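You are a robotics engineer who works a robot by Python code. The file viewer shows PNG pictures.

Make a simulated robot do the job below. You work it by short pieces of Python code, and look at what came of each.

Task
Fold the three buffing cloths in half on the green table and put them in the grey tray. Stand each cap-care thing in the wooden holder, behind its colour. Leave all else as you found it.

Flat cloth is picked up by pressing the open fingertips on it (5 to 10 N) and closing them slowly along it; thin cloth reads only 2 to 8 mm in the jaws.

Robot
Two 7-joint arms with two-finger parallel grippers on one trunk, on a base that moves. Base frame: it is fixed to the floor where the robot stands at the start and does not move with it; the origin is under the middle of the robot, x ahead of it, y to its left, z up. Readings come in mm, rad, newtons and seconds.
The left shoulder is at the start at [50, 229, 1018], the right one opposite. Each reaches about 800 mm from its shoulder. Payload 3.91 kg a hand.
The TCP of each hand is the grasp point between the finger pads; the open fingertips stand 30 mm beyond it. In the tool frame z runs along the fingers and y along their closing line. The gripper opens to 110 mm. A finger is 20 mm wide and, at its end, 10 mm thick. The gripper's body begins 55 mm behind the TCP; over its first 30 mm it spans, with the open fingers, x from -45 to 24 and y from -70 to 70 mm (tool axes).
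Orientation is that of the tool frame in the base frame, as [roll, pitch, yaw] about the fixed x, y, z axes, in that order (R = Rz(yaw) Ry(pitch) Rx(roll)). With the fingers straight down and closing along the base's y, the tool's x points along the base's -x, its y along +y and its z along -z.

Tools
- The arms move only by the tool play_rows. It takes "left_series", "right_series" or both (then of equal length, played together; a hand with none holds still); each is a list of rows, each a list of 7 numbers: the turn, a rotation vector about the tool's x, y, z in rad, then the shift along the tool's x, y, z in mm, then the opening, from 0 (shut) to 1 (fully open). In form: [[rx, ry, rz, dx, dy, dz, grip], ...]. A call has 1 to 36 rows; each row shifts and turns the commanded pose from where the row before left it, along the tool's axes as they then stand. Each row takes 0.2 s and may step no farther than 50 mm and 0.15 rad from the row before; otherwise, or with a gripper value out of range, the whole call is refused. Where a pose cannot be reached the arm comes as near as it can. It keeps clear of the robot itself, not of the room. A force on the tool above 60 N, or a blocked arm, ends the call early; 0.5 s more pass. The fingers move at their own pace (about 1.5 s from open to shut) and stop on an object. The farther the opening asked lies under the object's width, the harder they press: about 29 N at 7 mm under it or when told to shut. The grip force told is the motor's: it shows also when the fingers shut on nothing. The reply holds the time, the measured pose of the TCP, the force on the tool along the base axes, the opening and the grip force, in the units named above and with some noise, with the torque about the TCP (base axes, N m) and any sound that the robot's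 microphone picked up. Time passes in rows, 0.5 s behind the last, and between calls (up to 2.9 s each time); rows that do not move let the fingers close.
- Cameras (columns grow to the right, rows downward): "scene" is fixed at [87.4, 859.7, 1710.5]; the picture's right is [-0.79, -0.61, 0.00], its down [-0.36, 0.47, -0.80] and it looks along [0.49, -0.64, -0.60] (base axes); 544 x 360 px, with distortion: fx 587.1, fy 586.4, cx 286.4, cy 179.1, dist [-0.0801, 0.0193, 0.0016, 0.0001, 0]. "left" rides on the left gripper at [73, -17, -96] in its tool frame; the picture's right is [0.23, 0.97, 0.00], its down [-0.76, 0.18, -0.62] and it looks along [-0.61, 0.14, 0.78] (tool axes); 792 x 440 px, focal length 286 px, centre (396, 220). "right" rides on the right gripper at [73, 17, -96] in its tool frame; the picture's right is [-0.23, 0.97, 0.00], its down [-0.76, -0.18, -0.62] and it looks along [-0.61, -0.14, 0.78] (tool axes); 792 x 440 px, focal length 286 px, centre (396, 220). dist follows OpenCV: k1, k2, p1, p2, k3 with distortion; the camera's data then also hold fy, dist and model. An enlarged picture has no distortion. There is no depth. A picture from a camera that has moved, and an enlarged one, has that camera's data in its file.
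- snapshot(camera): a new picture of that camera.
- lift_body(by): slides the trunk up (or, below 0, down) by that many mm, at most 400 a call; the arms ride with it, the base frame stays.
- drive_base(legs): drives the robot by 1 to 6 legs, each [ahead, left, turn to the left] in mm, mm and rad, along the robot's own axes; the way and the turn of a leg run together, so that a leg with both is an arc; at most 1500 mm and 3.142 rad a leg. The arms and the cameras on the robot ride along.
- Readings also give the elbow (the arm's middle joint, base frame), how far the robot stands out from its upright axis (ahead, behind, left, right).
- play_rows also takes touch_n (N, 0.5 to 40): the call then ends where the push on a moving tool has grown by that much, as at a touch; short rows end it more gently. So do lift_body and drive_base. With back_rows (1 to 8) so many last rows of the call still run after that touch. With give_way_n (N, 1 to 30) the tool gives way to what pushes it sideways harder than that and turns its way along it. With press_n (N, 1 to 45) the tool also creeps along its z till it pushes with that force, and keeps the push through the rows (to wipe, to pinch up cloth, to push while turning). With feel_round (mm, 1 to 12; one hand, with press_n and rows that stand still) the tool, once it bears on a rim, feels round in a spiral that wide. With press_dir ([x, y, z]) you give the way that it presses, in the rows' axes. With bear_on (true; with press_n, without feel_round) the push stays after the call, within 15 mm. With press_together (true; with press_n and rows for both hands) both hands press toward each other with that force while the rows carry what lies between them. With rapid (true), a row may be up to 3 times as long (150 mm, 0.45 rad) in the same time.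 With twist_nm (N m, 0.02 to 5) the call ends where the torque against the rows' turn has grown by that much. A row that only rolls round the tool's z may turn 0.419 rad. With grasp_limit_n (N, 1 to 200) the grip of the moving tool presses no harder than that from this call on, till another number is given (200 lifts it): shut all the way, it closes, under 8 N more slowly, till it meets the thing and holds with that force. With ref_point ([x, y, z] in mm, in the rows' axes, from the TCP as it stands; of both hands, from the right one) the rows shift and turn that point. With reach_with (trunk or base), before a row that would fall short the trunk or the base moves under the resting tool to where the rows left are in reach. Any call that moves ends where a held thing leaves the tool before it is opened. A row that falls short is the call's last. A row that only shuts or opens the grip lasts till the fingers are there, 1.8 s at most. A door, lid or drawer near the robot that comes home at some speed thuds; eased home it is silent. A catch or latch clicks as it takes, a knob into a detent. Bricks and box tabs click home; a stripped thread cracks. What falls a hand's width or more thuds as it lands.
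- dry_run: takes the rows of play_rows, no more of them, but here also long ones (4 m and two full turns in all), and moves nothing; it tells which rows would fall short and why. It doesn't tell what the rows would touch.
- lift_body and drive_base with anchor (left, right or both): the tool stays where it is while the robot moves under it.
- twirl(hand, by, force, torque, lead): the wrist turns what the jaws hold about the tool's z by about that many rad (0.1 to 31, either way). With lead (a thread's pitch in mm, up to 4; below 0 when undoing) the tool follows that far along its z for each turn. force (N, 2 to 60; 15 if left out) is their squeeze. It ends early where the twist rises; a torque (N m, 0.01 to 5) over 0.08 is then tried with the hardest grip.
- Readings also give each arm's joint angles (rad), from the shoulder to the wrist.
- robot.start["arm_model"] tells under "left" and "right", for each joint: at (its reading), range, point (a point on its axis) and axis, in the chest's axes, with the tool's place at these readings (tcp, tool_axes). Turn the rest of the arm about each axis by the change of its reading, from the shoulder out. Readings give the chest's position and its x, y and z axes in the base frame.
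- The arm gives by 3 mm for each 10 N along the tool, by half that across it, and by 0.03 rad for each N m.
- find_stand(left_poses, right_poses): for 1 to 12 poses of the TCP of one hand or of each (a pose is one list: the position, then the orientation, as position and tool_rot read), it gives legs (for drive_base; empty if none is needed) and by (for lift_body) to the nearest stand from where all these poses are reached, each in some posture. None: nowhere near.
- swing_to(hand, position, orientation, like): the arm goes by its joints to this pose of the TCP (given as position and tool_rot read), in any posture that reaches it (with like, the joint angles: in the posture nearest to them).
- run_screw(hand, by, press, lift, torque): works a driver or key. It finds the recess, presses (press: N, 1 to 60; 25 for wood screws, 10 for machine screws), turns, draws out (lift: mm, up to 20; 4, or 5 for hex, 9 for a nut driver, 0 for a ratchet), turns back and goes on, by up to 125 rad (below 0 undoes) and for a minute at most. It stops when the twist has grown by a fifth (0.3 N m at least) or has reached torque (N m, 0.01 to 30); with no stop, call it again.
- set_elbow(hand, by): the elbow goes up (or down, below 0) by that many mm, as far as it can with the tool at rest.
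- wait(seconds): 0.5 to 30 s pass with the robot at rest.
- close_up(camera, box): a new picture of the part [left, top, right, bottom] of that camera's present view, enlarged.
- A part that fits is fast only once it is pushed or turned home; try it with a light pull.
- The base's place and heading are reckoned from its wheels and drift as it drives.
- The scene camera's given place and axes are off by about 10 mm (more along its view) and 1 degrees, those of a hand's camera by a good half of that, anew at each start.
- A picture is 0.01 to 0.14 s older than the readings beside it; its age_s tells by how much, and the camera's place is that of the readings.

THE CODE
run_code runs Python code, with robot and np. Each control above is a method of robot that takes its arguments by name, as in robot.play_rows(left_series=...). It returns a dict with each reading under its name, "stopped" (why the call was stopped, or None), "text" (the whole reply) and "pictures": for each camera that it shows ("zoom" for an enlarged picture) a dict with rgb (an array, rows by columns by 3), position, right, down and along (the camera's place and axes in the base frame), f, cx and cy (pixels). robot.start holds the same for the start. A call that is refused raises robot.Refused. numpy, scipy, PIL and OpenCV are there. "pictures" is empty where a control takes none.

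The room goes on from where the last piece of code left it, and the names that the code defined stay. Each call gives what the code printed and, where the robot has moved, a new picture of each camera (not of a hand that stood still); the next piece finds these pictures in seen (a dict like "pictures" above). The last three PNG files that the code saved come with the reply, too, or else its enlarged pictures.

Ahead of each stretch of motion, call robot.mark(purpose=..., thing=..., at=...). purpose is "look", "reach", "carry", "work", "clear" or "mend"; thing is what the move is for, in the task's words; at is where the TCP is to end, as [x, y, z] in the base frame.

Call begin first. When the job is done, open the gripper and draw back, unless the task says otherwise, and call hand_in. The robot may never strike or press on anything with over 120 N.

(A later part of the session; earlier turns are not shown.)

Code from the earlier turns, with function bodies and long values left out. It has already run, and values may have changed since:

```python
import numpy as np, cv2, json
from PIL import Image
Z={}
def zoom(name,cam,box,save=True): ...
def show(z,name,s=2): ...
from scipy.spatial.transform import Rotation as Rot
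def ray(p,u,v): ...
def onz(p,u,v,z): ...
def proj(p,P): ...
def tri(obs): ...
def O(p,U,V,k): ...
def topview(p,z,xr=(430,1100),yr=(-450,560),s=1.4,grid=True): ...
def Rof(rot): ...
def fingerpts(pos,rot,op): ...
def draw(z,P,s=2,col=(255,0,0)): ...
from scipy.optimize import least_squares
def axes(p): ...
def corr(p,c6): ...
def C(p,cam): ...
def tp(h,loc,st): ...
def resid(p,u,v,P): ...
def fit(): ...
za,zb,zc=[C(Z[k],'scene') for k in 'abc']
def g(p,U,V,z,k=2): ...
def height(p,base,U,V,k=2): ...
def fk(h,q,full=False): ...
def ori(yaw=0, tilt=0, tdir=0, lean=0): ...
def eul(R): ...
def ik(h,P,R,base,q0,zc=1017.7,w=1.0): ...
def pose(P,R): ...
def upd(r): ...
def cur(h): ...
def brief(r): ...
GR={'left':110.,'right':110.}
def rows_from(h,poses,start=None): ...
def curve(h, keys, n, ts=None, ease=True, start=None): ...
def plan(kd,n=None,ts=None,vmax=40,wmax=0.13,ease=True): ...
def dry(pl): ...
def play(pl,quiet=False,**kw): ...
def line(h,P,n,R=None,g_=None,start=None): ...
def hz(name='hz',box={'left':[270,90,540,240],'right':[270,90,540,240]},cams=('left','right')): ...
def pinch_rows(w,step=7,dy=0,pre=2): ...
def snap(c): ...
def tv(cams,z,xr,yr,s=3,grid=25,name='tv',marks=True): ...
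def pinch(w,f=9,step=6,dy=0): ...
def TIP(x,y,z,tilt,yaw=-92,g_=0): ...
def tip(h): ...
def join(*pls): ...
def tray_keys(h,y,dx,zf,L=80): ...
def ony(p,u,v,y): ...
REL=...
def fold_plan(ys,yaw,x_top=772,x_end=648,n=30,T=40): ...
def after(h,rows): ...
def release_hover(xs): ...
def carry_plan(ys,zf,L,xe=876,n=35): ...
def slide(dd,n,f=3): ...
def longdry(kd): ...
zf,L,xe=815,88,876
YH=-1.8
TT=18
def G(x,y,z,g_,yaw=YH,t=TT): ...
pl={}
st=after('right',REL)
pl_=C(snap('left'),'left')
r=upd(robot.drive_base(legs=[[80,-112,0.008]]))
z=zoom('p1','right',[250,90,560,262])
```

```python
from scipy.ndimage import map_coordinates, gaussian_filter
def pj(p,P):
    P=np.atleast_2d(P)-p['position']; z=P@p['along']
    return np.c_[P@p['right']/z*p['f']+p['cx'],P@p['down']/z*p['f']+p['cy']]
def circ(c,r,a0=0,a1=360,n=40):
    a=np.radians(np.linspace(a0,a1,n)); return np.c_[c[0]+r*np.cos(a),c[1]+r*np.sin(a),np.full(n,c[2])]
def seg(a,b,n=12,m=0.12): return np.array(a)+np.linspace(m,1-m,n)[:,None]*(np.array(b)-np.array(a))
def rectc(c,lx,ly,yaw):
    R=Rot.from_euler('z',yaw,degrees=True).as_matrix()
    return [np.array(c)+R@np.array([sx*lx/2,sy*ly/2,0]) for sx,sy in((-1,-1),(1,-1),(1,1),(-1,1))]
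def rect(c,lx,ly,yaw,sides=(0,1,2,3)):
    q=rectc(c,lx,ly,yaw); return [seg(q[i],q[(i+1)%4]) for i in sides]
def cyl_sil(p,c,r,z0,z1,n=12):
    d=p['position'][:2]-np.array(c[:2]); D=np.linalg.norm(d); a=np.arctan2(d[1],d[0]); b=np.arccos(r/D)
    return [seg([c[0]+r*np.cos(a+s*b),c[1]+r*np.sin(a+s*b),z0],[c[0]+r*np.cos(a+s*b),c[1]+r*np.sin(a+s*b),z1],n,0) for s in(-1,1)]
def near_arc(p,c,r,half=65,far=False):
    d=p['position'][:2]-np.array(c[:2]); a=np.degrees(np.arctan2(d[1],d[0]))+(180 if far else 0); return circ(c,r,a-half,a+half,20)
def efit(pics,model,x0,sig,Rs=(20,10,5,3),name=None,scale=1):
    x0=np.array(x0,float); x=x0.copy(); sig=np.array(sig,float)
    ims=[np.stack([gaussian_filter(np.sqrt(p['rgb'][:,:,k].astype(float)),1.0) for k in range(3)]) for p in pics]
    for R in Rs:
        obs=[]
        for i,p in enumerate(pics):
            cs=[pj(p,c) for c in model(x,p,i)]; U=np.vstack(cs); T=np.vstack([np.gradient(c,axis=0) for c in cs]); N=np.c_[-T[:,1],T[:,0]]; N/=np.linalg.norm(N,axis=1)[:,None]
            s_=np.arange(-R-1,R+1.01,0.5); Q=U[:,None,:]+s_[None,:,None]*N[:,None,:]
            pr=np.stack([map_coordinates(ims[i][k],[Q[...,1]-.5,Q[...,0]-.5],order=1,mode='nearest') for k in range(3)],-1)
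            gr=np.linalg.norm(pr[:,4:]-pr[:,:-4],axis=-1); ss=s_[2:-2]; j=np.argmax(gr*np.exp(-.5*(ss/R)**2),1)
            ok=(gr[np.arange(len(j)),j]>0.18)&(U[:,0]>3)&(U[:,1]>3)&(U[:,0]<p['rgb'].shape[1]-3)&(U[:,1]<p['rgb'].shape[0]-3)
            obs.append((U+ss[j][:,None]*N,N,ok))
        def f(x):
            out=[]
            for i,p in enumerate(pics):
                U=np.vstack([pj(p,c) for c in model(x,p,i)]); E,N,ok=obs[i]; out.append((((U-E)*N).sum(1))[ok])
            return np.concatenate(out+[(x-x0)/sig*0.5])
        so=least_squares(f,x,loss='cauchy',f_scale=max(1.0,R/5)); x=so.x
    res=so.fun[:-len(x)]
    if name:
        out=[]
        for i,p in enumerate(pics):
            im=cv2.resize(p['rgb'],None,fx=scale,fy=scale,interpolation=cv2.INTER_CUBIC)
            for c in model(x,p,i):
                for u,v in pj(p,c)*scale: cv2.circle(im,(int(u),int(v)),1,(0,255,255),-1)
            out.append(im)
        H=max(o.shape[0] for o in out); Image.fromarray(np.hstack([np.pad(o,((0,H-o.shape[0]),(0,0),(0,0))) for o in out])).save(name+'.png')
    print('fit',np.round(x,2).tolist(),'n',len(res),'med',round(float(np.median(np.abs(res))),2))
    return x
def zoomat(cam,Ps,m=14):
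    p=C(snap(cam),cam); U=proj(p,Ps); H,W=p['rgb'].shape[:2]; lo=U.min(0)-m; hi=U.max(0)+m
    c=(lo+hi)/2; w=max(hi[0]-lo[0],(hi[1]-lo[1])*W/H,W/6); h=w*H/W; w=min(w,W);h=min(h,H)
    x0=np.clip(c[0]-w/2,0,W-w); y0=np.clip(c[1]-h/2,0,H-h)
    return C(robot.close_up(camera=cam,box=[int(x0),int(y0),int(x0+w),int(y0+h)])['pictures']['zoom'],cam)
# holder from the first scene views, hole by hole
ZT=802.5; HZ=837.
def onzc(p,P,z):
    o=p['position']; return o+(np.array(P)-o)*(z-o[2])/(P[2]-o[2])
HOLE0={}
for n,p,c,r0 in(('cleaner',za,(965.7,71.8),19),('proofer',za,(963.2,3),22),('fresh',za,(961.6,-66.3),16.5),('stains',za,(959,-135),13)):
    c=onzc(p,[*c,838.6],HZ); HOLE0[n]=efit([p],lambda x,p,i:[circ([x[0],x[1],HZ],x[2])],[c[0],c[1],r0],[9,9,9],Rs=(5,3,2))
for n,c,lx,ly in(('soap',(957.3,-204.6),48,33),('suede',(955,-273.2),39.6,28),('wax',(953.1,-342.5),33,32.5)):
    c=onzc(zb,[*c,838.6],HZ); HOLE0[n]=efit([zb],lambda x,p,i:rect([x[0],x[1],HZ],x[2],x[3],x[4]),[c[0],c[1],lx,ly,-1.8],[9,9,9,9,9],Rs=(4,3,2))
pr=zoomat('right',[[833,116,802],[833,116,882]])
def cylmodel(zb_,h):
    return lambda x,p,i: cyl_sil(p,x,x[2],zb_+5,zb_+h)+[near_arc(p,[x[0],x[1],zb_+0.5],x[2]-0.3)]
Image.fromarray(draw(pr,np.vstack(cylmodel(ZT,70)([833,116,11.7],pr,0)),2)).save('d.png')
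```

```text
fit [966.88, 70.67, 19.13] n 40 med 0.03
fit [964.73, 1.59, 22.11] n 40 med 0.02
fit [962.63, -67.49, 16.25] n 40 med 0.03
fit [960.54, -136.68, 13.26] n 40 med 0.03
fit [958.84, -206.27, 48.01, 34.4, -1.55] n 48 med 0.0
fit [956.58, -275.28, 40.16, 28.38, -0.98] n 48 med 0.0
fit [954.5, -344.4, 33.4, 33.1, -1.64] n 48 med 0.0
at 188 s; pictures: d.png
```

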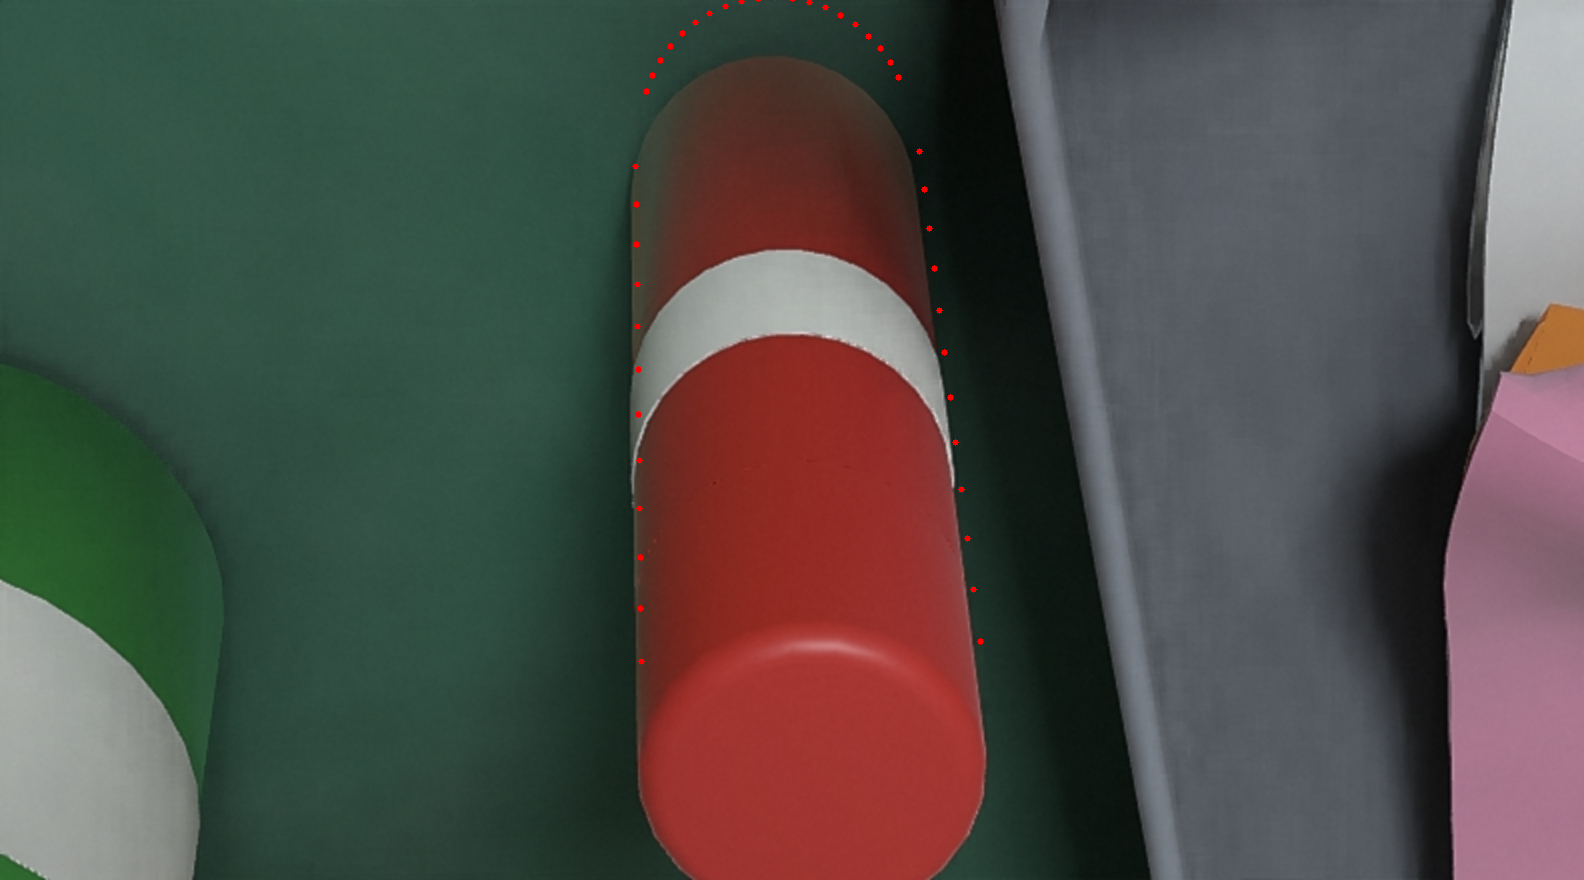

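```python
x=efit([pr],cylmodel(ZT,68),[837,117,11.7],[9,9,3],Rs=(25,10,4,3),name='d1')
ph=zoomat('right',[[908,107,802],[1002,104,837],[961,-137,837],[900,-100,802]])
def holes(x,p,i,names=('cleaner','fresh','stains')):
    R=Rot.from_euler('z',x[2],degrees=True).as_matrix()[:2,:2]; out=[]
    for n in names:
        c=R@(HOLE0[n][:2]-HOLE0['fresh'][:2])+HOLE0['fresh'][:2]+x[:2]
        out+=[circ([*c,x[3]],HOLE0[n][2])] if len(HOLE0[n])==3 else rect([*c,x[3]],HOLE0[n][2],HOLE0[n][3],-1.74+x[2])
    return out
x=efit([ph],holes,[3,0,0,HZ],[9,9,2,3],Rs=(12,6,3),name='d2',scale=2)
# the same things in the scene camera
def cylmodel2(zb_,h,ht,rt): return lambda x,p,i: cyl_sil(p,x,x[2],zb_+25,zb_+h)+[near_arc(p,[x[0],x[1],x[3]],x[2]*rt-0.5,far=True)]
x=efit([za],cylmodel2(ZT,70,77,1),[834,118.5,11.7,881],[9,9,3,5],Rs=(4,3,2))
```

```text
code74:15: RuntimeWarning: invalid value encountered in arccos
  d=p['position'][:2]-np.array(c[:2]); D=np.linalg.norm(d); a=np.arctan2(d[1],d[0]); b=np.arccos(r/D)
fit [837.58, 114.42, 12.16] n 44 med 0.07
fit [2.39, -6.02, -0.17, 839.23] n 120 med 0.16
fit [833.36, 118.25, 11.9, 880.89] n 44 med 0.03
at 188 s; pictures: d1.png, d2.png
```

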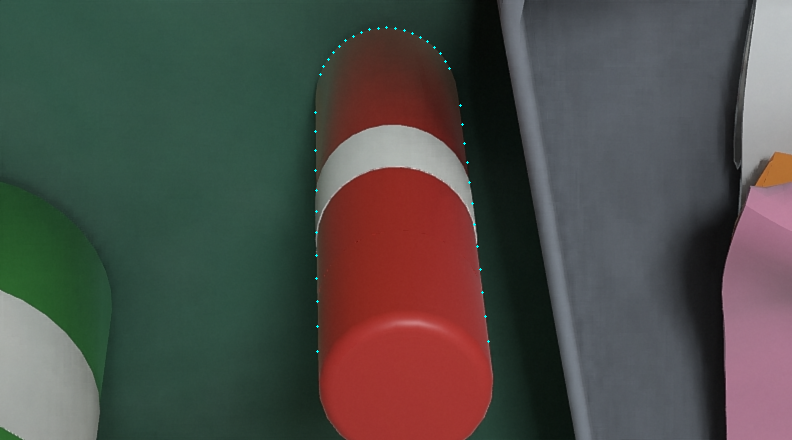

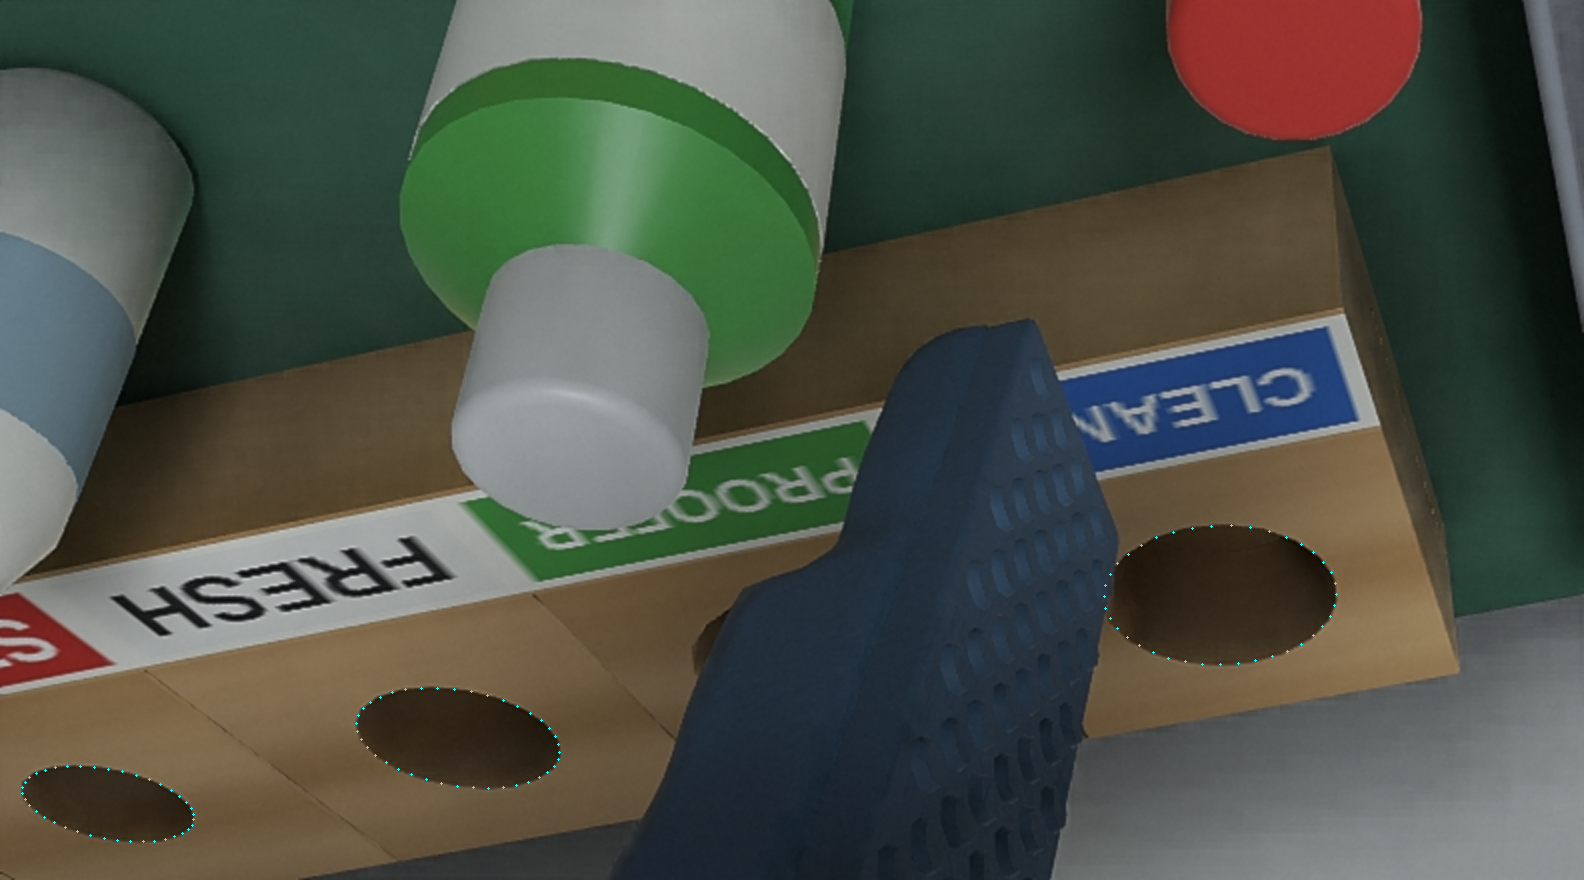

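```python
robot.mark(purpose='reach',thing='red stains stick',at=[832,114.5,873])
pl=plan({'right':[G(829,115.5,925,42),G(832,114.5,873,42)]},n=7)
r=play(pl,quiet=True); print(r['stopped'],r['right_position'],r['right_force'])
pr=zoomat('right',[[836,114,800],[836,114,850]])
x=efit([pr],cylmodel(ZT+2,30),[837,114.5,12],[9,9,3],Rs=(25,10,4,3),name='d1')
```

```text
None [831.6, 114.4, 872.7] [-0.1, 0.3, 0.0]
fit [835.74, 115.4, 11.89] n 38 med 0.11
at 190 s; pictures: scene, right, d1.png
```

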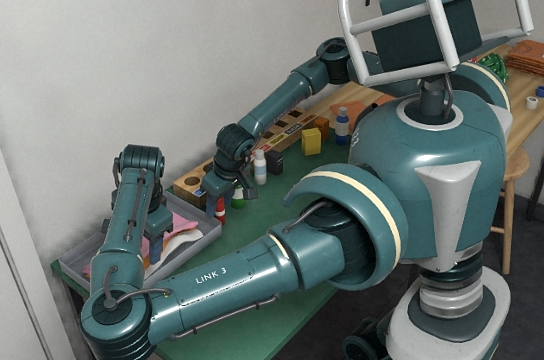

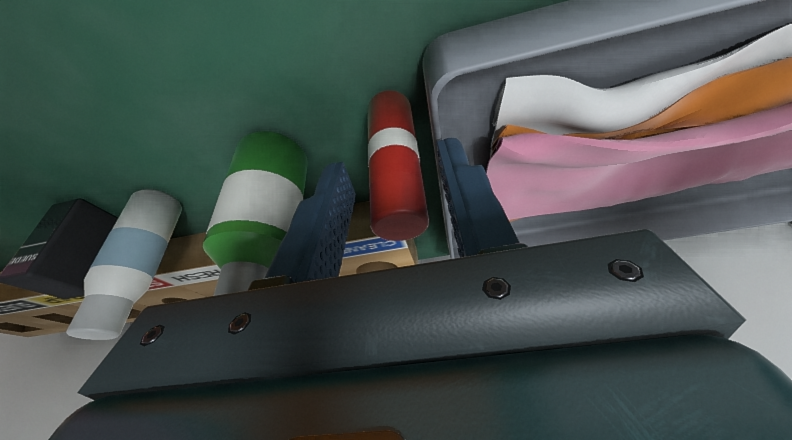

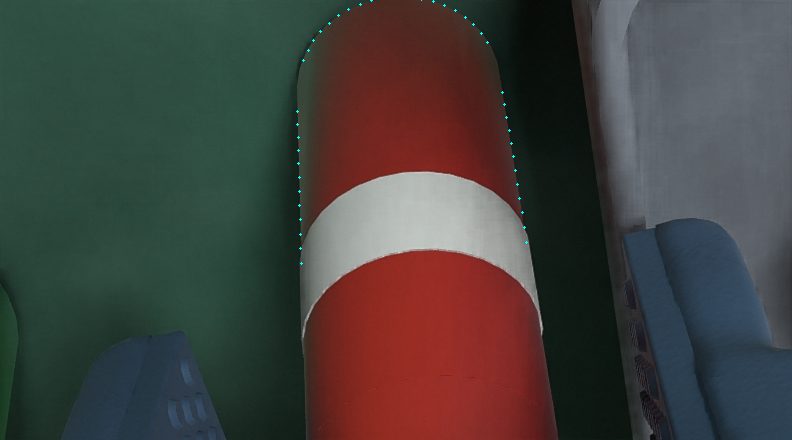

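```python
def grip(f=15):
    r=play({'right_series':[[0,0,0,0,0,0,0],[0,0,0,0,0,0,0]]},quiet=True,grasp_limit_n=f); print('grip',r['stopped'],r['right_opening'],r['right_grasp_force'],r['right_force']); return r
r=grip()
P,R=cur('right'); OFF=R.T@(np.array([835.7,114.3,804.5])-P); AX=R.T@np.array([0,0,1.])
pr=zoomat('right',[[836,114,795],[836,114,850]])
x=efit([pr],cylmodel(804.5,30),[835.7,114.5,11.9],[9,9,3],Rs=(15,6,3))
OFF=R.T@(np.array([x[0],x[1],804.5])-P); print(OFF)
def hole_guess(n): return np.array([*(HOLE0[n][:2]+[2.4,-6]),839.])
def tcp_for(b,R): return np.array(b)-R@OFF
if r['right_opening']>15:
    robot.mark(purpose='carry',thing='red stains stick',at=[959,-143,880])
    Rg=ori(YH,TT,YH); T_=tcp_for(hole_guess('stains')+[0,0,12],Rg)
    pl=plan({'right':[G(P[0]+3,P[1],925,0),G(900,95,948,0),G(952,-10,945,0),(T_+[0,15,12],Rg,0),(T_,Rg,0)]},n=18)
    d=dry(pl)
    if 'every row' in d['text']: r=play(pl)
```

```text
grip None 23.2 14.5 [0.0, 0.2, 0.2]
fit [835.77, 113.85, 11.92] n 44 med 0.1
[17.4 -0.  66.3]
18 rows; every row is in reach
stopped: None
left [771.5, 382.5, 980.0] [2.932, -0.002, 1.541] F [-0.1, 0.4, -0.4] op 58.4 gf 0.0 q [1.33, 1.15, -1.248, 2.093, 1.372, -1.576, -0.691]
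right [960.6, -142.0, 919.4] [-3.141, 0.312, 3.117] F [-0.1, 0.2, 0.0] op 23.2 gf 13.7 q [1.595, 0.665, -1.789, 1.311, -1.709, 1.138, -2.412]
right joints allow a turn about the tool's z of: [5.411, -0.524]
robot x, y, heading: [348.9, 104.6, 0.006]
chest position: [346.7, 103.5, 1153.9]
at 196 s; pictures: scene, right, 350_zoom.png
```

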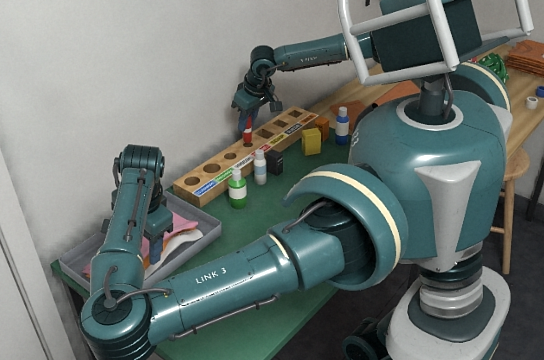

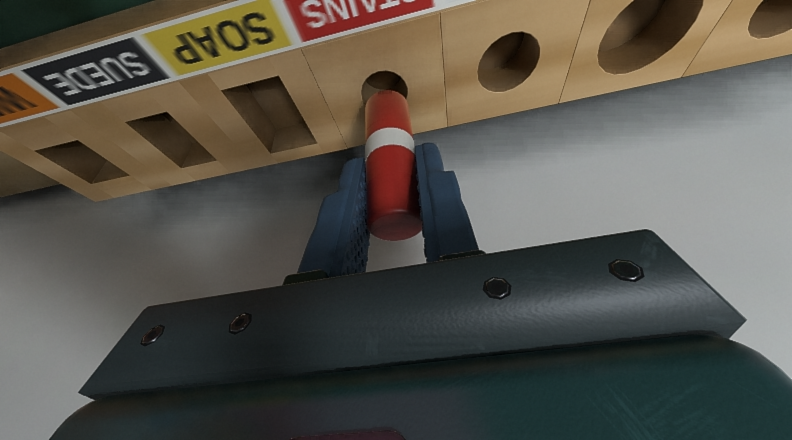

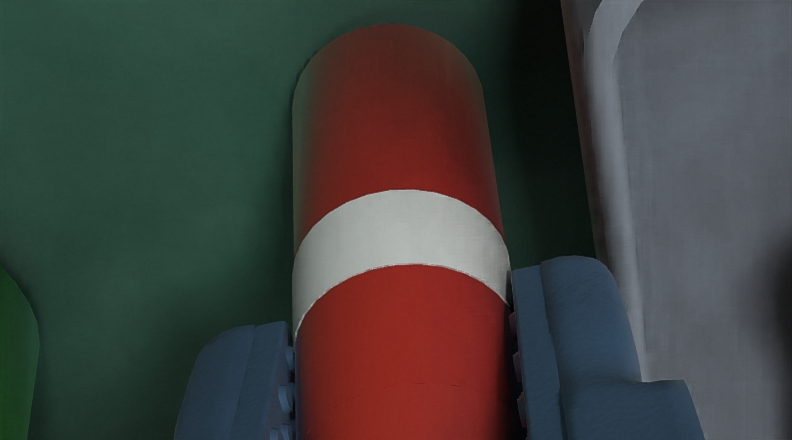

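```python
HN=['cleaner','proofer','fresh','stains','soap','suede','wax']
def hole3(x,n,ref):
    # x: shift (3), turn about z, tilt about x and y (deg) of the holder, about hole ref
    R=Rot.from_euler('zxy',x[3:6],degrees=True).as_matrix(); c0=np.array([*HOLE0[ref][:2],0]); c=np.array([*HOLE0[n][:2],0])
    cs=[circ(c,HOLE0[n][2])] if len(HOLE0[n])==3 else rect(c,HOLE0[n][2],HOLE0[n][3],-1.74)
    return [(q-c0)@R.T+c0+x[:3] for q in cs]
def fit_holder(ref,names,x0,name=None,tilt=1.0):
    pics=[zoomat('right',np.vstack(hole3(np.array(x0,float),n,ref)),10) for n in names]
    x=efit(pics,lambda x,p,i:hole3(x,names[i],ref),x0,[9,9,5,2,tilt,tilt],Rs=(24,10,4,3))
    if name:
        ims=[cv2.resize(draw(p,np.vstack(hole3(x,n,ref)),1,(0,255,255)),None,fx=.66,fy=.66,interpolation=cv2.INTER_AREA) for p,n in zip(pics,names)]
        while len(ims)%3: ims.append(ims[0]*0)
        Image.fromarray(np.vstack([np.hstack([cv2.resize(i,ims[0].shape[1::-1]) for i in ims[k:k+3]]) for k in range(0,len(ims),3)])).save(name+'.png')
    return x,np.array([*HOLE0[ref][:2],0])+x[:3]
xh,H=fit_holder('stains',['proofer','fresh','soap','suede','wax'],[2.4,-6,839,0,0,0],'d2'); print('hole',H)
P,R=cur('right'); B=P+R@OFF; print('bottom expected',B)
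pr=zoomat('right',[B+[-15,0,-14],B+[0,0,35]])
x=efit([pr],lambda x,p,i:cyl_sil(p,x,11.9,x[2]+12,x[2]+30)+[near_arc(p,[x[0],x[1],x[2]+.5],11.6)],B,[2,2,1],Rs=(8,4,3))
Image.fromarray(draw(pr,np.vstack(hole3(xh,'stains','stains')+[near_arc(pr,x+[0,0,.5],11.6)]),1,(0,255,255))).save('d1.png')
ps=C(robot.close_up(camera='scene',box=[205,110,295,170])['pictures']['zoom'],'scene'); show(ps,'d3',2)
```

```text
fit [3.59, -5.6, 836.42, -0.42, 0.08, -0.42] n 213 med 0.49
hole [ 964.1 -142.3  836.4]
bottom expected [ 964.3 -142.1  851. ]
fit [964.39, -142.09, 850.94] n 44 med 0.47
at 196 s; pictures: d2.png, d1.png, d3.png
```

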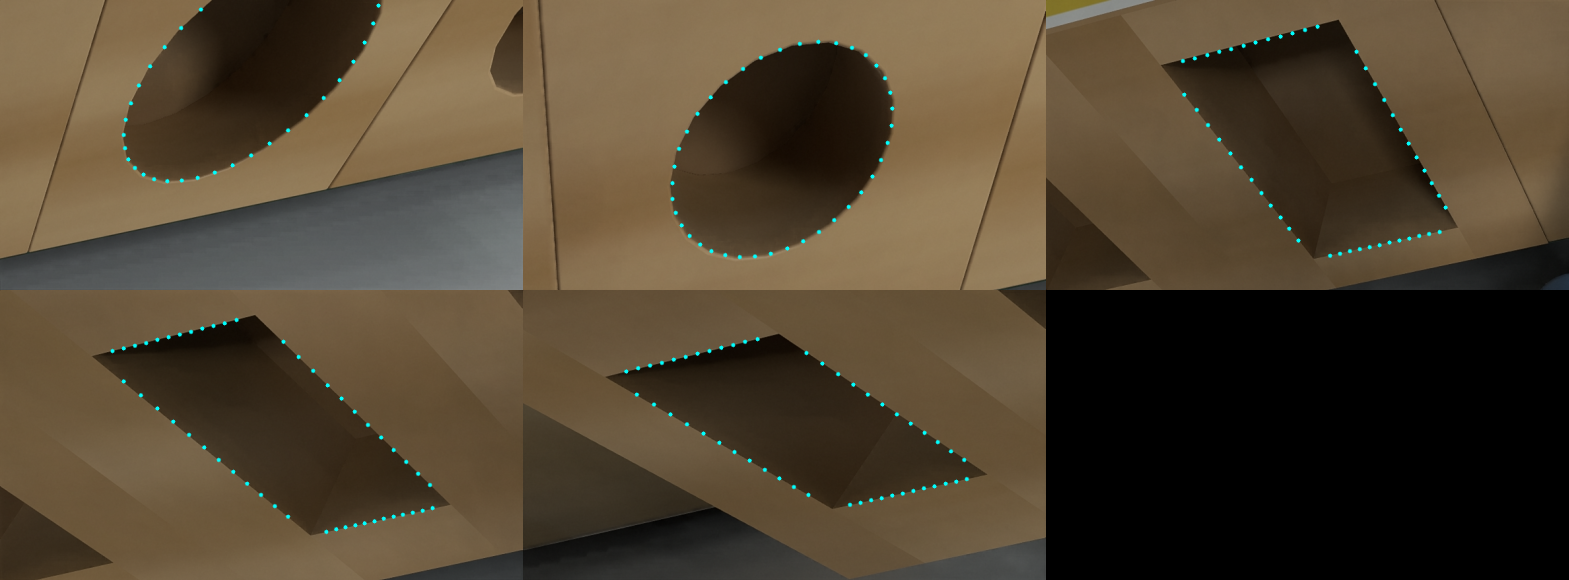

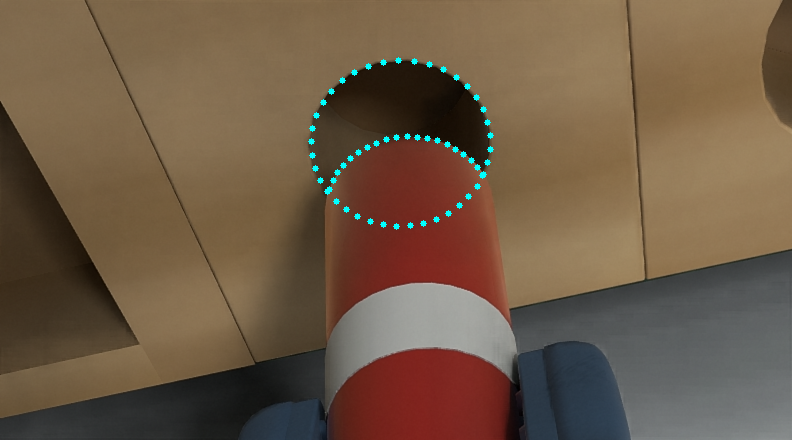

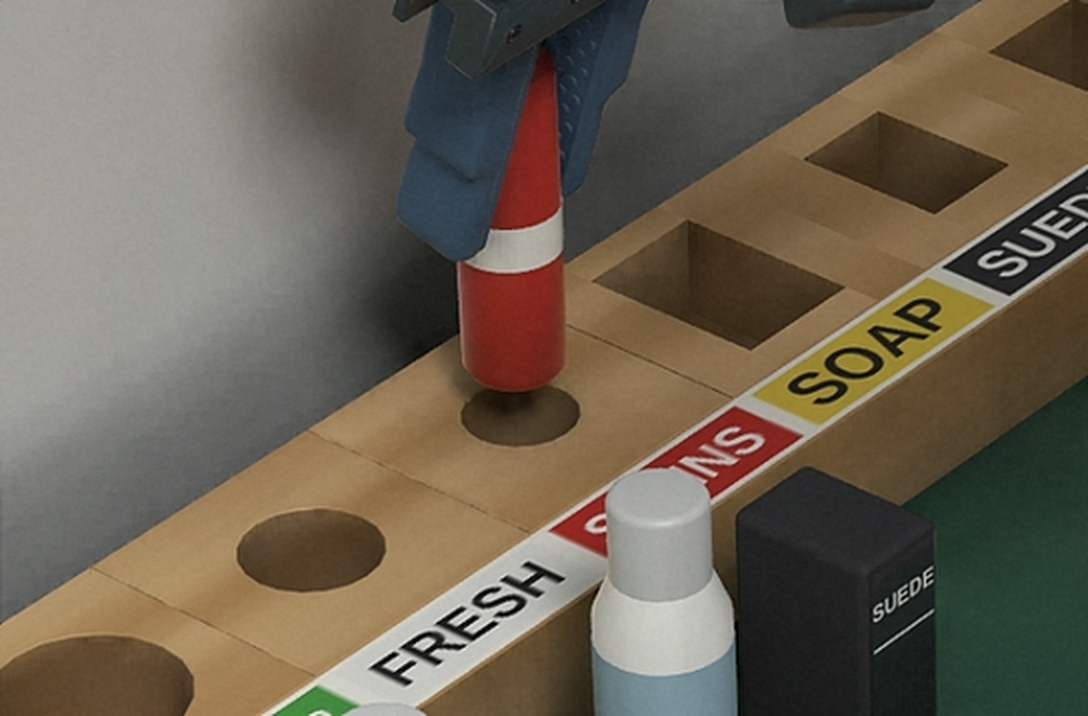

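```python
def joint_cyl(n,H,d0,r0,zs=(10,28),name='d1',bev=0.5):
    Hs=np.array([*HOLE0[n][:2],HZ]); rh=HOLE0[n][2]
    ph=zoomat('right',[H+[-rh,-rh,0],H+[-rh,rh,0],H+d0+[0,0,35]]); ps=zoomat('scene',[Hs+[0,0,-10],Hs+[0,0,55]],4)
    def m(x,p,i):
        Hh=(H,Hs)[i]+(np.r_[x[4:6],0] if i==0 else np.r_[x[6:8],0]); c=Hh+x[:3]
        return cyl_sil(p,c,x[3],c[2]+zs[0],c[2]+zs[1])+[near_arc(p,c+[0,0,bev],x[3]-0.3,55),near_arc(p,Hh,rh,50)]
    x=efit([ph,ps],m,[*d0,r0,0,0,0,0],[5,5,5,1,1,1,1,1],Rs=(8,4,3,2),name=name)
    return x[:3]
d=joint_cyl('stains',H,B-H,11.9)
```

```text
fit [1.24, 0.21, 13.12, 11.97, -0.04, -0.2, -0.06, -0.28] n 128 med 0.09
at 196 s; pictures: d1.png
```

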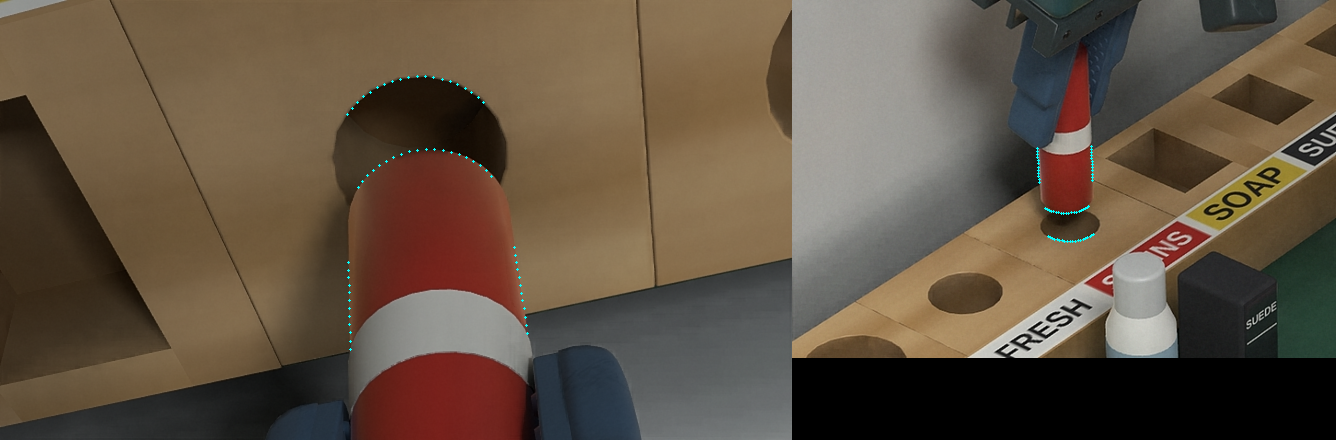

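```python
def relrows(ds,g_=None,h='right'):
    P,R=cur(h); g_=GR[h] if g_ is None else g_
    return [[0,0,0,*[float(v) for v in R.T@np.array(d,float)],g_/110] for d in ds]
def insert(d,depth=31,f=4,dyaw=0):
    z0=cur('right')[0][2]; a=d[2]-5
    rw=relrows([[-d[0]/2,-d[1]/2,-a/2],[-d[0]/2,-d[1]/2,-a/2]]+[[0,0,-(depth+5)/9]]*9)
    r=play({'right_series':rw},quiet=True,touch_n=f)
    print(r['stopped'],r['right_position'],r['right_force'],r['right_torque'],'sunk',round(z0-r['right_position'][2]-d[2],1)); return r
r=insert(d)
ps=C(robot.close_up(camera='scene',box=[205,110,295,170])['pictures']['zoom'],'scene'); show(ps,'d3',1.5)
```

```text
stopped in row 11 (right hand): the force on the tool changed by as much as was asked; the commanded pose now lies on the row's line, as far along as the tool got [959.4, -141.2, 880.4] [-0.2, 0.3, 0.9] [-0.04, 0.02, 0.02] sunk 25.9
at 199 s; pictures: scene, right, d3.png
```

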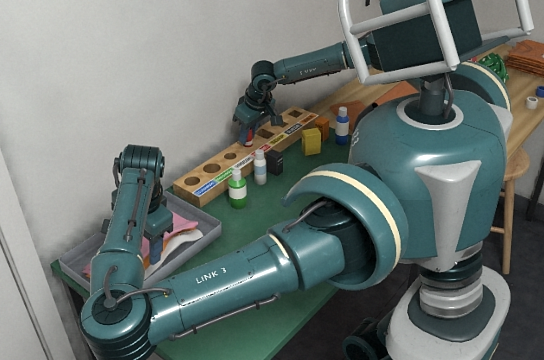

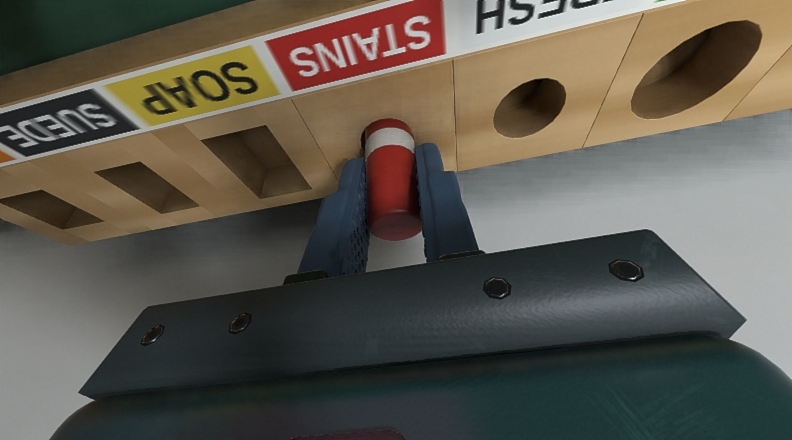

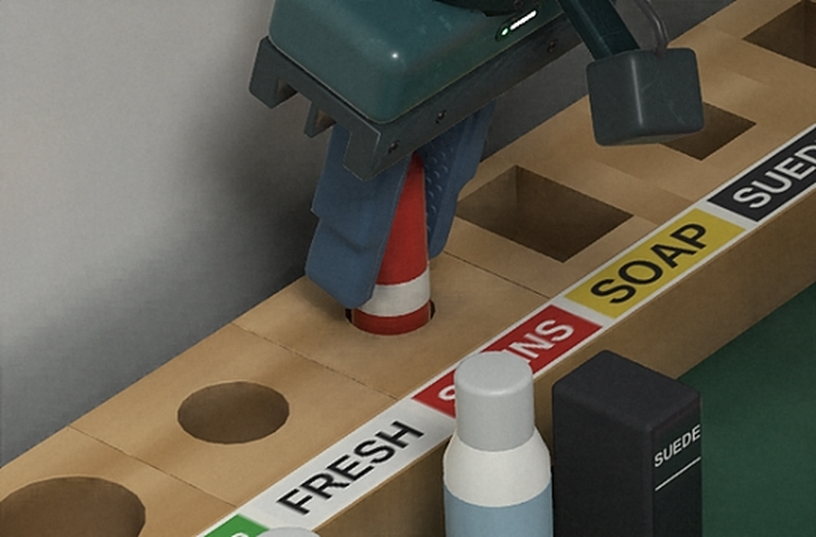

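```python
def release_to(op,rise,keys,n,ts=None):
    P,R=cur('right'); rw=[[0,0,0,0,0,0,op/110]]*2; GR['right']=op
    rw+=rows_from('right',curve('right',[(P+[0,0,rise],R,op)]+keys,n,ts=ts))
    return {'right_series':rw}
robot.mark(purpose='clear',thing='red stains stick',at=[950,-141,935])
pl=release_to(38,48,[G(905,-130,945,39,-3),G(853,-123.5,918,40,-3.6)],13)
d=dry(pl)
if 'every row' in d['text']: r=play(pl)
def boxmodel(h,zb_,top=True,bottom=True,rb=1.5):
    # x: cx, cy, lx, ly, yaw : the upright silhouette edges, the near bottom edges and the far top edges
    def m(x,p,i,zb_=zb_):
        z0=x[5] if len(x)>5 else zb_
        q=rectc([x[0],x[1],z0],x[2],x[3],x[4]); qi=rectc([x[0],x[1],z0],x[2]-0.586*rb,x[3]-0.586*rb,x[4]); o=p['position']; out=[]
        c=np.array([x[0],x[1],z0]); vis=[]
        for k in range(4):
            mid=(q[k]+q[(k+1)%4])/2; vis.append((o-mid)[:2]@(mid-c)[:2]>0)
        if not hasattr(m,'vis'): m.vis={}
        vis=m.vis.setdefault(i,vis)
        for k in range(4):
            if vis[k] and bottom: out.append(seg(qi[k]+[0,0,.29*rb],qi[(k+1)%4]+[0,0,.29*rb]))
            if not vis[k] and top: out.append(seg(qi[k]+[0,0,h-.29*rb],qi[(k+1)%4]+[0,0,h-.29*rb]))
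            if vis[k]!=vis[k-1]: out.append(seg(qi[k]+[0,0,3],qi[k]+[0,0,h-3 if top else 28]))
        return out
    return m
pr=zoomat('right',rectc([860,-123.5,804],40,26,0)+rectc([860,-123.5,862],40,26,0))
Image.fromarray(draw(pr,np.vstack(boxmodel(57.5,804)([860,-123.5,37,24.5,-3.6],pr,0)),2,(0,255,255))).save('d1.png')
```

```text
15 rows; every row is in reach
stopped: None
left [771.4, 382.5, 980.0] [2.932, -0.002, 1.541] F [0.2, 0.3, -0.3] op 58.4 gf 0.0 q [1.328, 1.15, -1.248, 2.093, 1.37, -1.574, -0.689]
right [852.2, -123.9, 918.1] [3.138, 0.32, 3.079] F [0.1, 0.1, 0.2] op 38.2 gf 0.0 q [1.642, 0.876, -1.843, 1.847, -1.876, 1.192, -2.025]
right joints allow a turn about the tool's z of: [5.061, -1.047]
robot x, y, heading: [348.9, 104.6, 0.006]
chest position: [346.5, 103.4, 1155.0]
at 202 s; pictures: scene, right, d1.png
```

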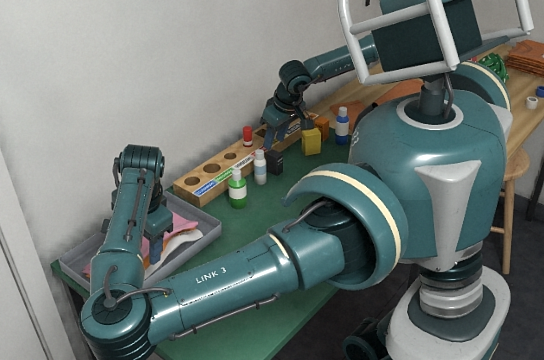

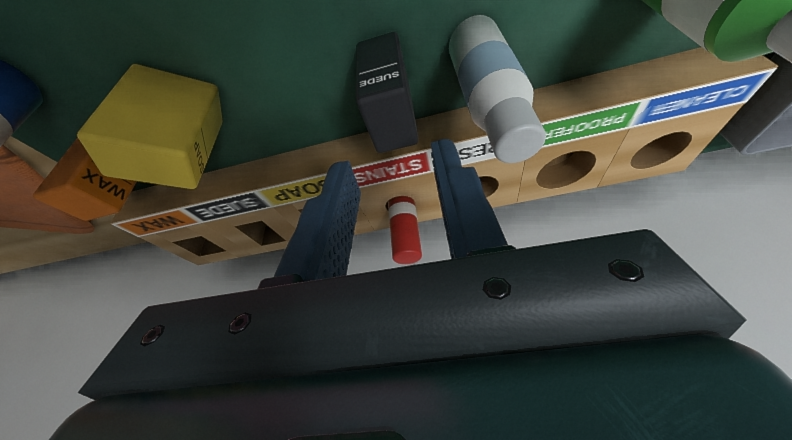

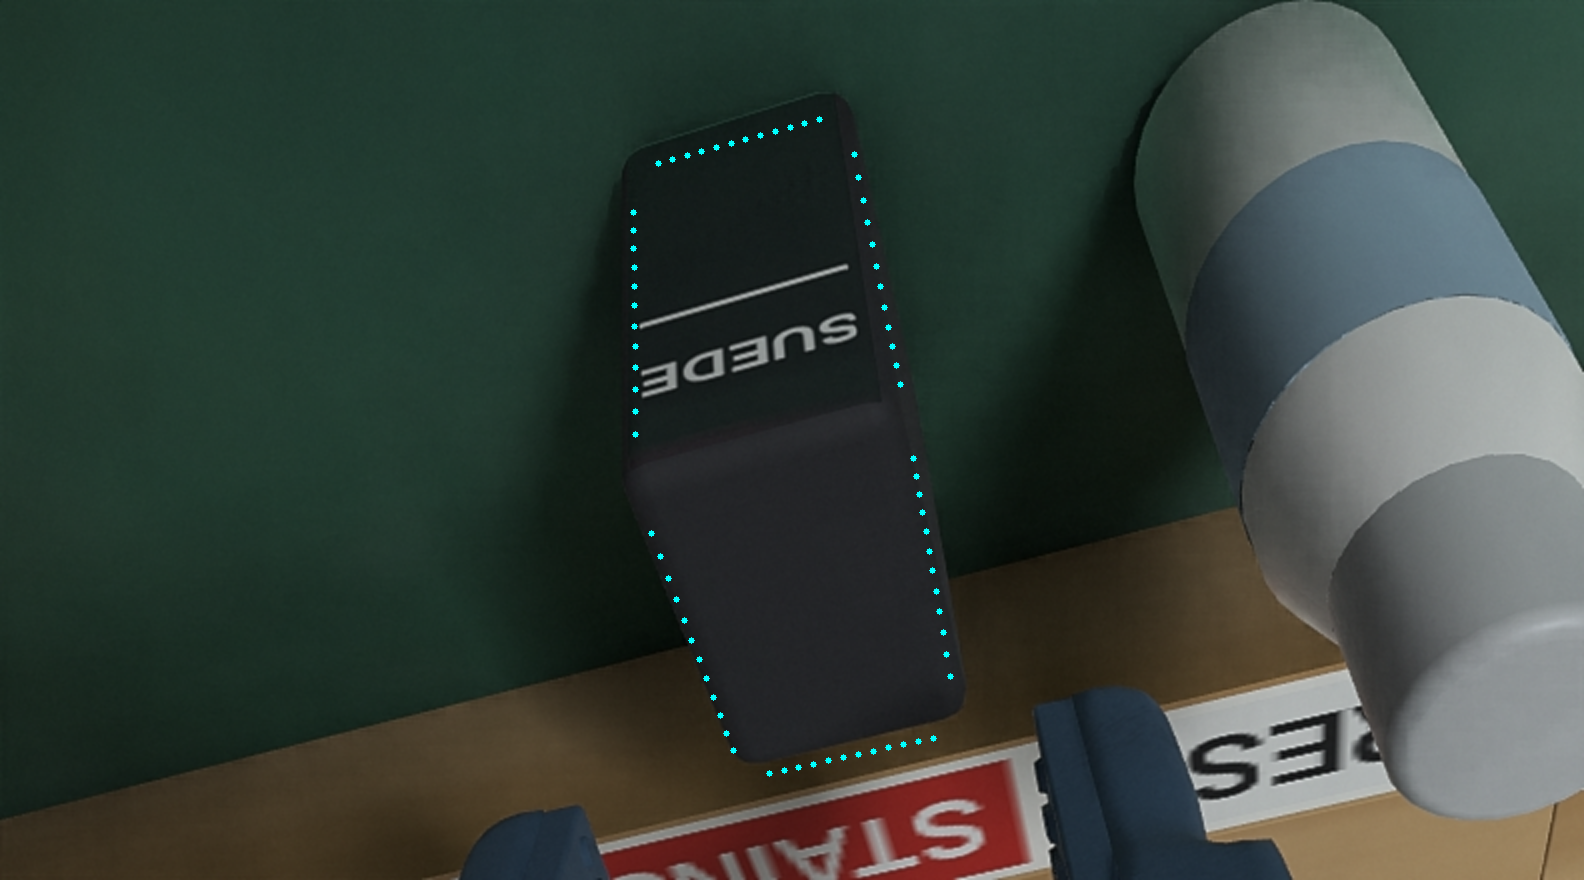

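```python
def boxm(rb=2.0,top=True,bottom=True):
    # x: cx, cy, lx, ly, yaw, z0, h
    st_={}
    def m(x,p,i):
        if i not in st_: st_[i]=boxmodel(1,0,top,bottom,rb); st_[i].first=None
        z0,h=x[5],x[6]; q=rectc([x[0],x[1],z0],x[2],x[3],x[4]); qi=rectc([x[0],x[1],z0],x[2]-0.586*rb,x[3]-0.586*rb,x[4]); c=np.array([x[0],x[1],z0]); out=[]
        if st_[i].first is None: st_[i].first=[(p['position']-(q[k]+q[(k+1)%4])/2)[:2]@((q[k]+q[(k+1)%4])/2-c)[:2]>0 for k in range(4)]
        vis=st_[i].first
        for k in range(4):
            if vis[k] and bottom: out.append(seg(qi[k]+[0,0,.29*rb],qi[(k+1)%4]+[0,0,.29*rb]))
            if not vis[k] and top: out.append(seg(qi[k]+[0,0,h-.29*rb],qi[(k+1)%4]+[0,0,h-.29*rb]))
            if vis[k]!=vis[k-1]: out.append(seg(qi[k]+[0,0,3],qi[k]+[0,0,h-3 if top else 28]))
        return out
    return m
BOX={}
BOX['suede']=efit([za],boxm(),[857.6,-120.5,37.4,25.5,-3.6,802.5,57.5],[5,5,1,1,5,.01,3],Rs=(4,3,2))
BOX['soap']=efit([zb],boxm(),[835,-252.3,45.3,31,57,802.5,66],[5,5,1,1,5,.01,3],Rs=(5,3,2),name='d2',scale=2)
BOX['wax']=efit([zb],boxm(),[850.6,-327,30.6,30.4,-1,802.5,60],[5,5,1,1,5,.01,3],Rs=(4,3,2))
b=BOX['suede']
x=efit([pr],boxm(),[858,-124,b[2],b[3],-3.6,803.5,b[6]],[5,5,.3,.3,5,3,.5],Rs=(14,6,3),name='d1',scale=1.5)
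```

```text
fit [856.83, -118.78, 37.36, 25.63, -1.76, 802.5, 58.73] n 72 med 0.05
fit [834.73, -253.36, 45.38, 31.39, 54.05, 802.5, 64.19] n 72 med 0.02
fit [849.85, -327.09, 30.12, 30.04, 0.49, 802.5, 60.39] n 56 med 0.03
fit [857.33, -122.86, 36.31, 26.22, -2.07, 804.07, 58.87] n 72 med 0.07
at 202 s; pictures: d2.png, d1.png
```

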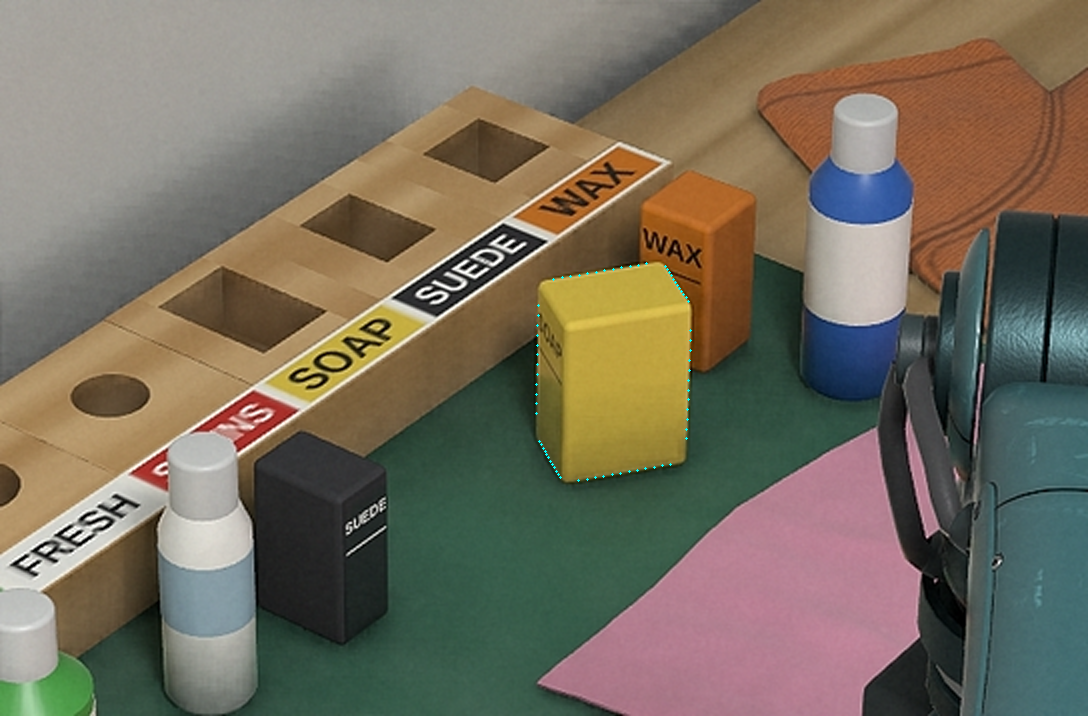

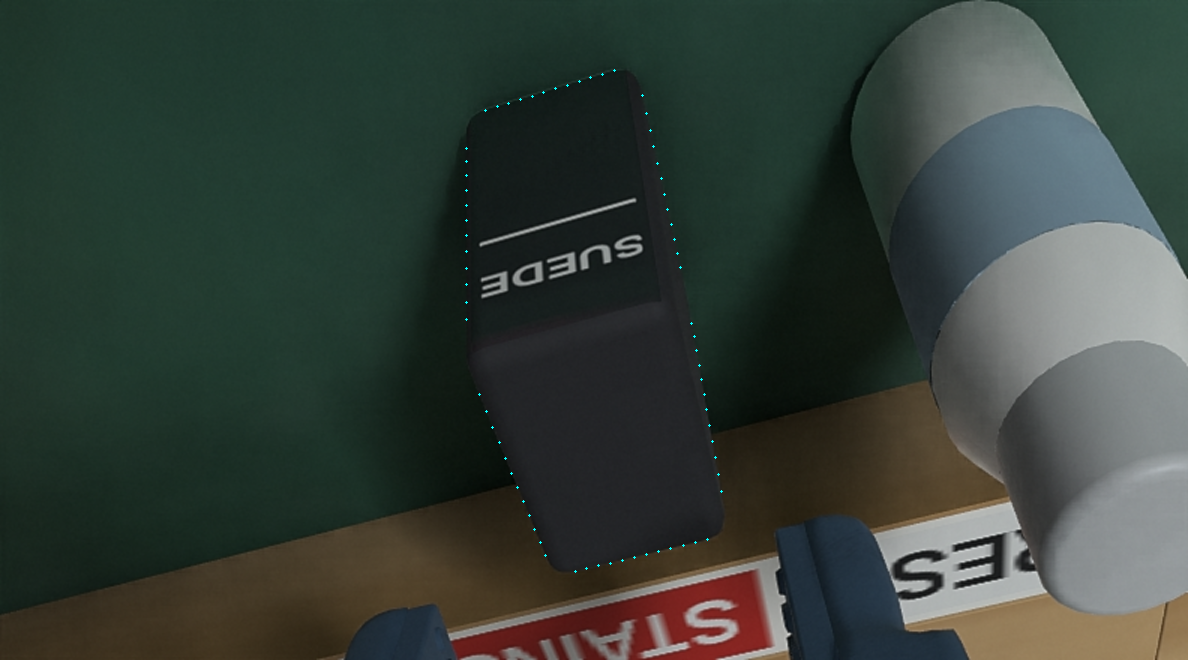

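```python
robot.mark(purpose='reach',thing='black suede box',at=[852,-122.7,867])
pl=plan({'right':[G(852,-122.7,867,39,-2.1)]},n=5)
r=play(pl,quiet=True); print(r['stopped'],r['right_position'],r['right_force'])
r=grip(12)
P,R=cur('right')
def inhand_box(c,b,yaw):
    pr=zoomat('right',rectc(c,b[2]+6,b[3]+6,yaw)+rectc(np.array(c)+[0,0,b[6]],b[2],b[3],yaw))
    return efit([pr],boxm(top=False),[c[0],c[1],b[2],b[3],yaw,c[2],b[6]],[3,3,.01,.01,3,2,.01],Rs=(12,6,3),name='d1')
x=inhand_box([857.5,-122.9,804],BOX['suede'],-2.1)
OFF=R.T@(np.array([x[0],x[1],x[5]])-P); print(OFF)
XH=xh.copy()
def hole_guess(n):
    return np.vstack(hole3(XH,n,'stains')).mean(0)
print(hole_guess('suede'))
if r['right_opening']>15:
    robot.mark(purpose='carry',thing='black suede box',at=[953,-281,874])
    Rg=ori(-2.1,TT,-2.1); T_=tcp_for(hole_guess('suede')+[-.7,0,12],Rg)
    pl=plan({'right':[G(P[0]+2,P[1]-3,915,0,-2.1),G(890,-185,948,0,-2.1),(T_+[-8,20,18],Rg,0),(T_,Rg,0)]},n=14)
    d=dry(pl)
    if 'every row' in d['text']: r=play(pl)
```

```text
None [852.4, -122.3, 867.2] [0.0, 0.4, 0.4]
grip None 25.3 11.1 [0.0, 0.4, 0.3]
fit [857.4, -123.17, 37.36, 25.63, -2.57, 804.32, 58.73] n 48 med 0.4
[14.1  0.3 61.5]
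[ 959.1 -280.8  836.2]
14 rows; every row is in reach
stopped: None
left [771.5, 382.5, 979.9] [2.932, -0.002, 1.541] F [-0.1, -0.1, -0.4] op 58.4 gf 0.0 q [1.326, 1.15, -1.25, 2.093, 1.37, -1.574, -0.689]
right [952.9, -281.8, 909.7] [3.136, 0.314, 3.101] F [-0.2, 0.3, -0.4] op 25.3 gf 10.6 q [1.578, 0.885, -1.805, 1.208, -1.602, 1.065, -2.745]
right joints allow a turn about the tool's z of: [5.76, -0.175]
robot x, y, heading: [348.9, 104.6, 0.006]
chest position: [346.3, 103.2, 1154.8]
at 209 s; pictures: scene, right, d1.png
```

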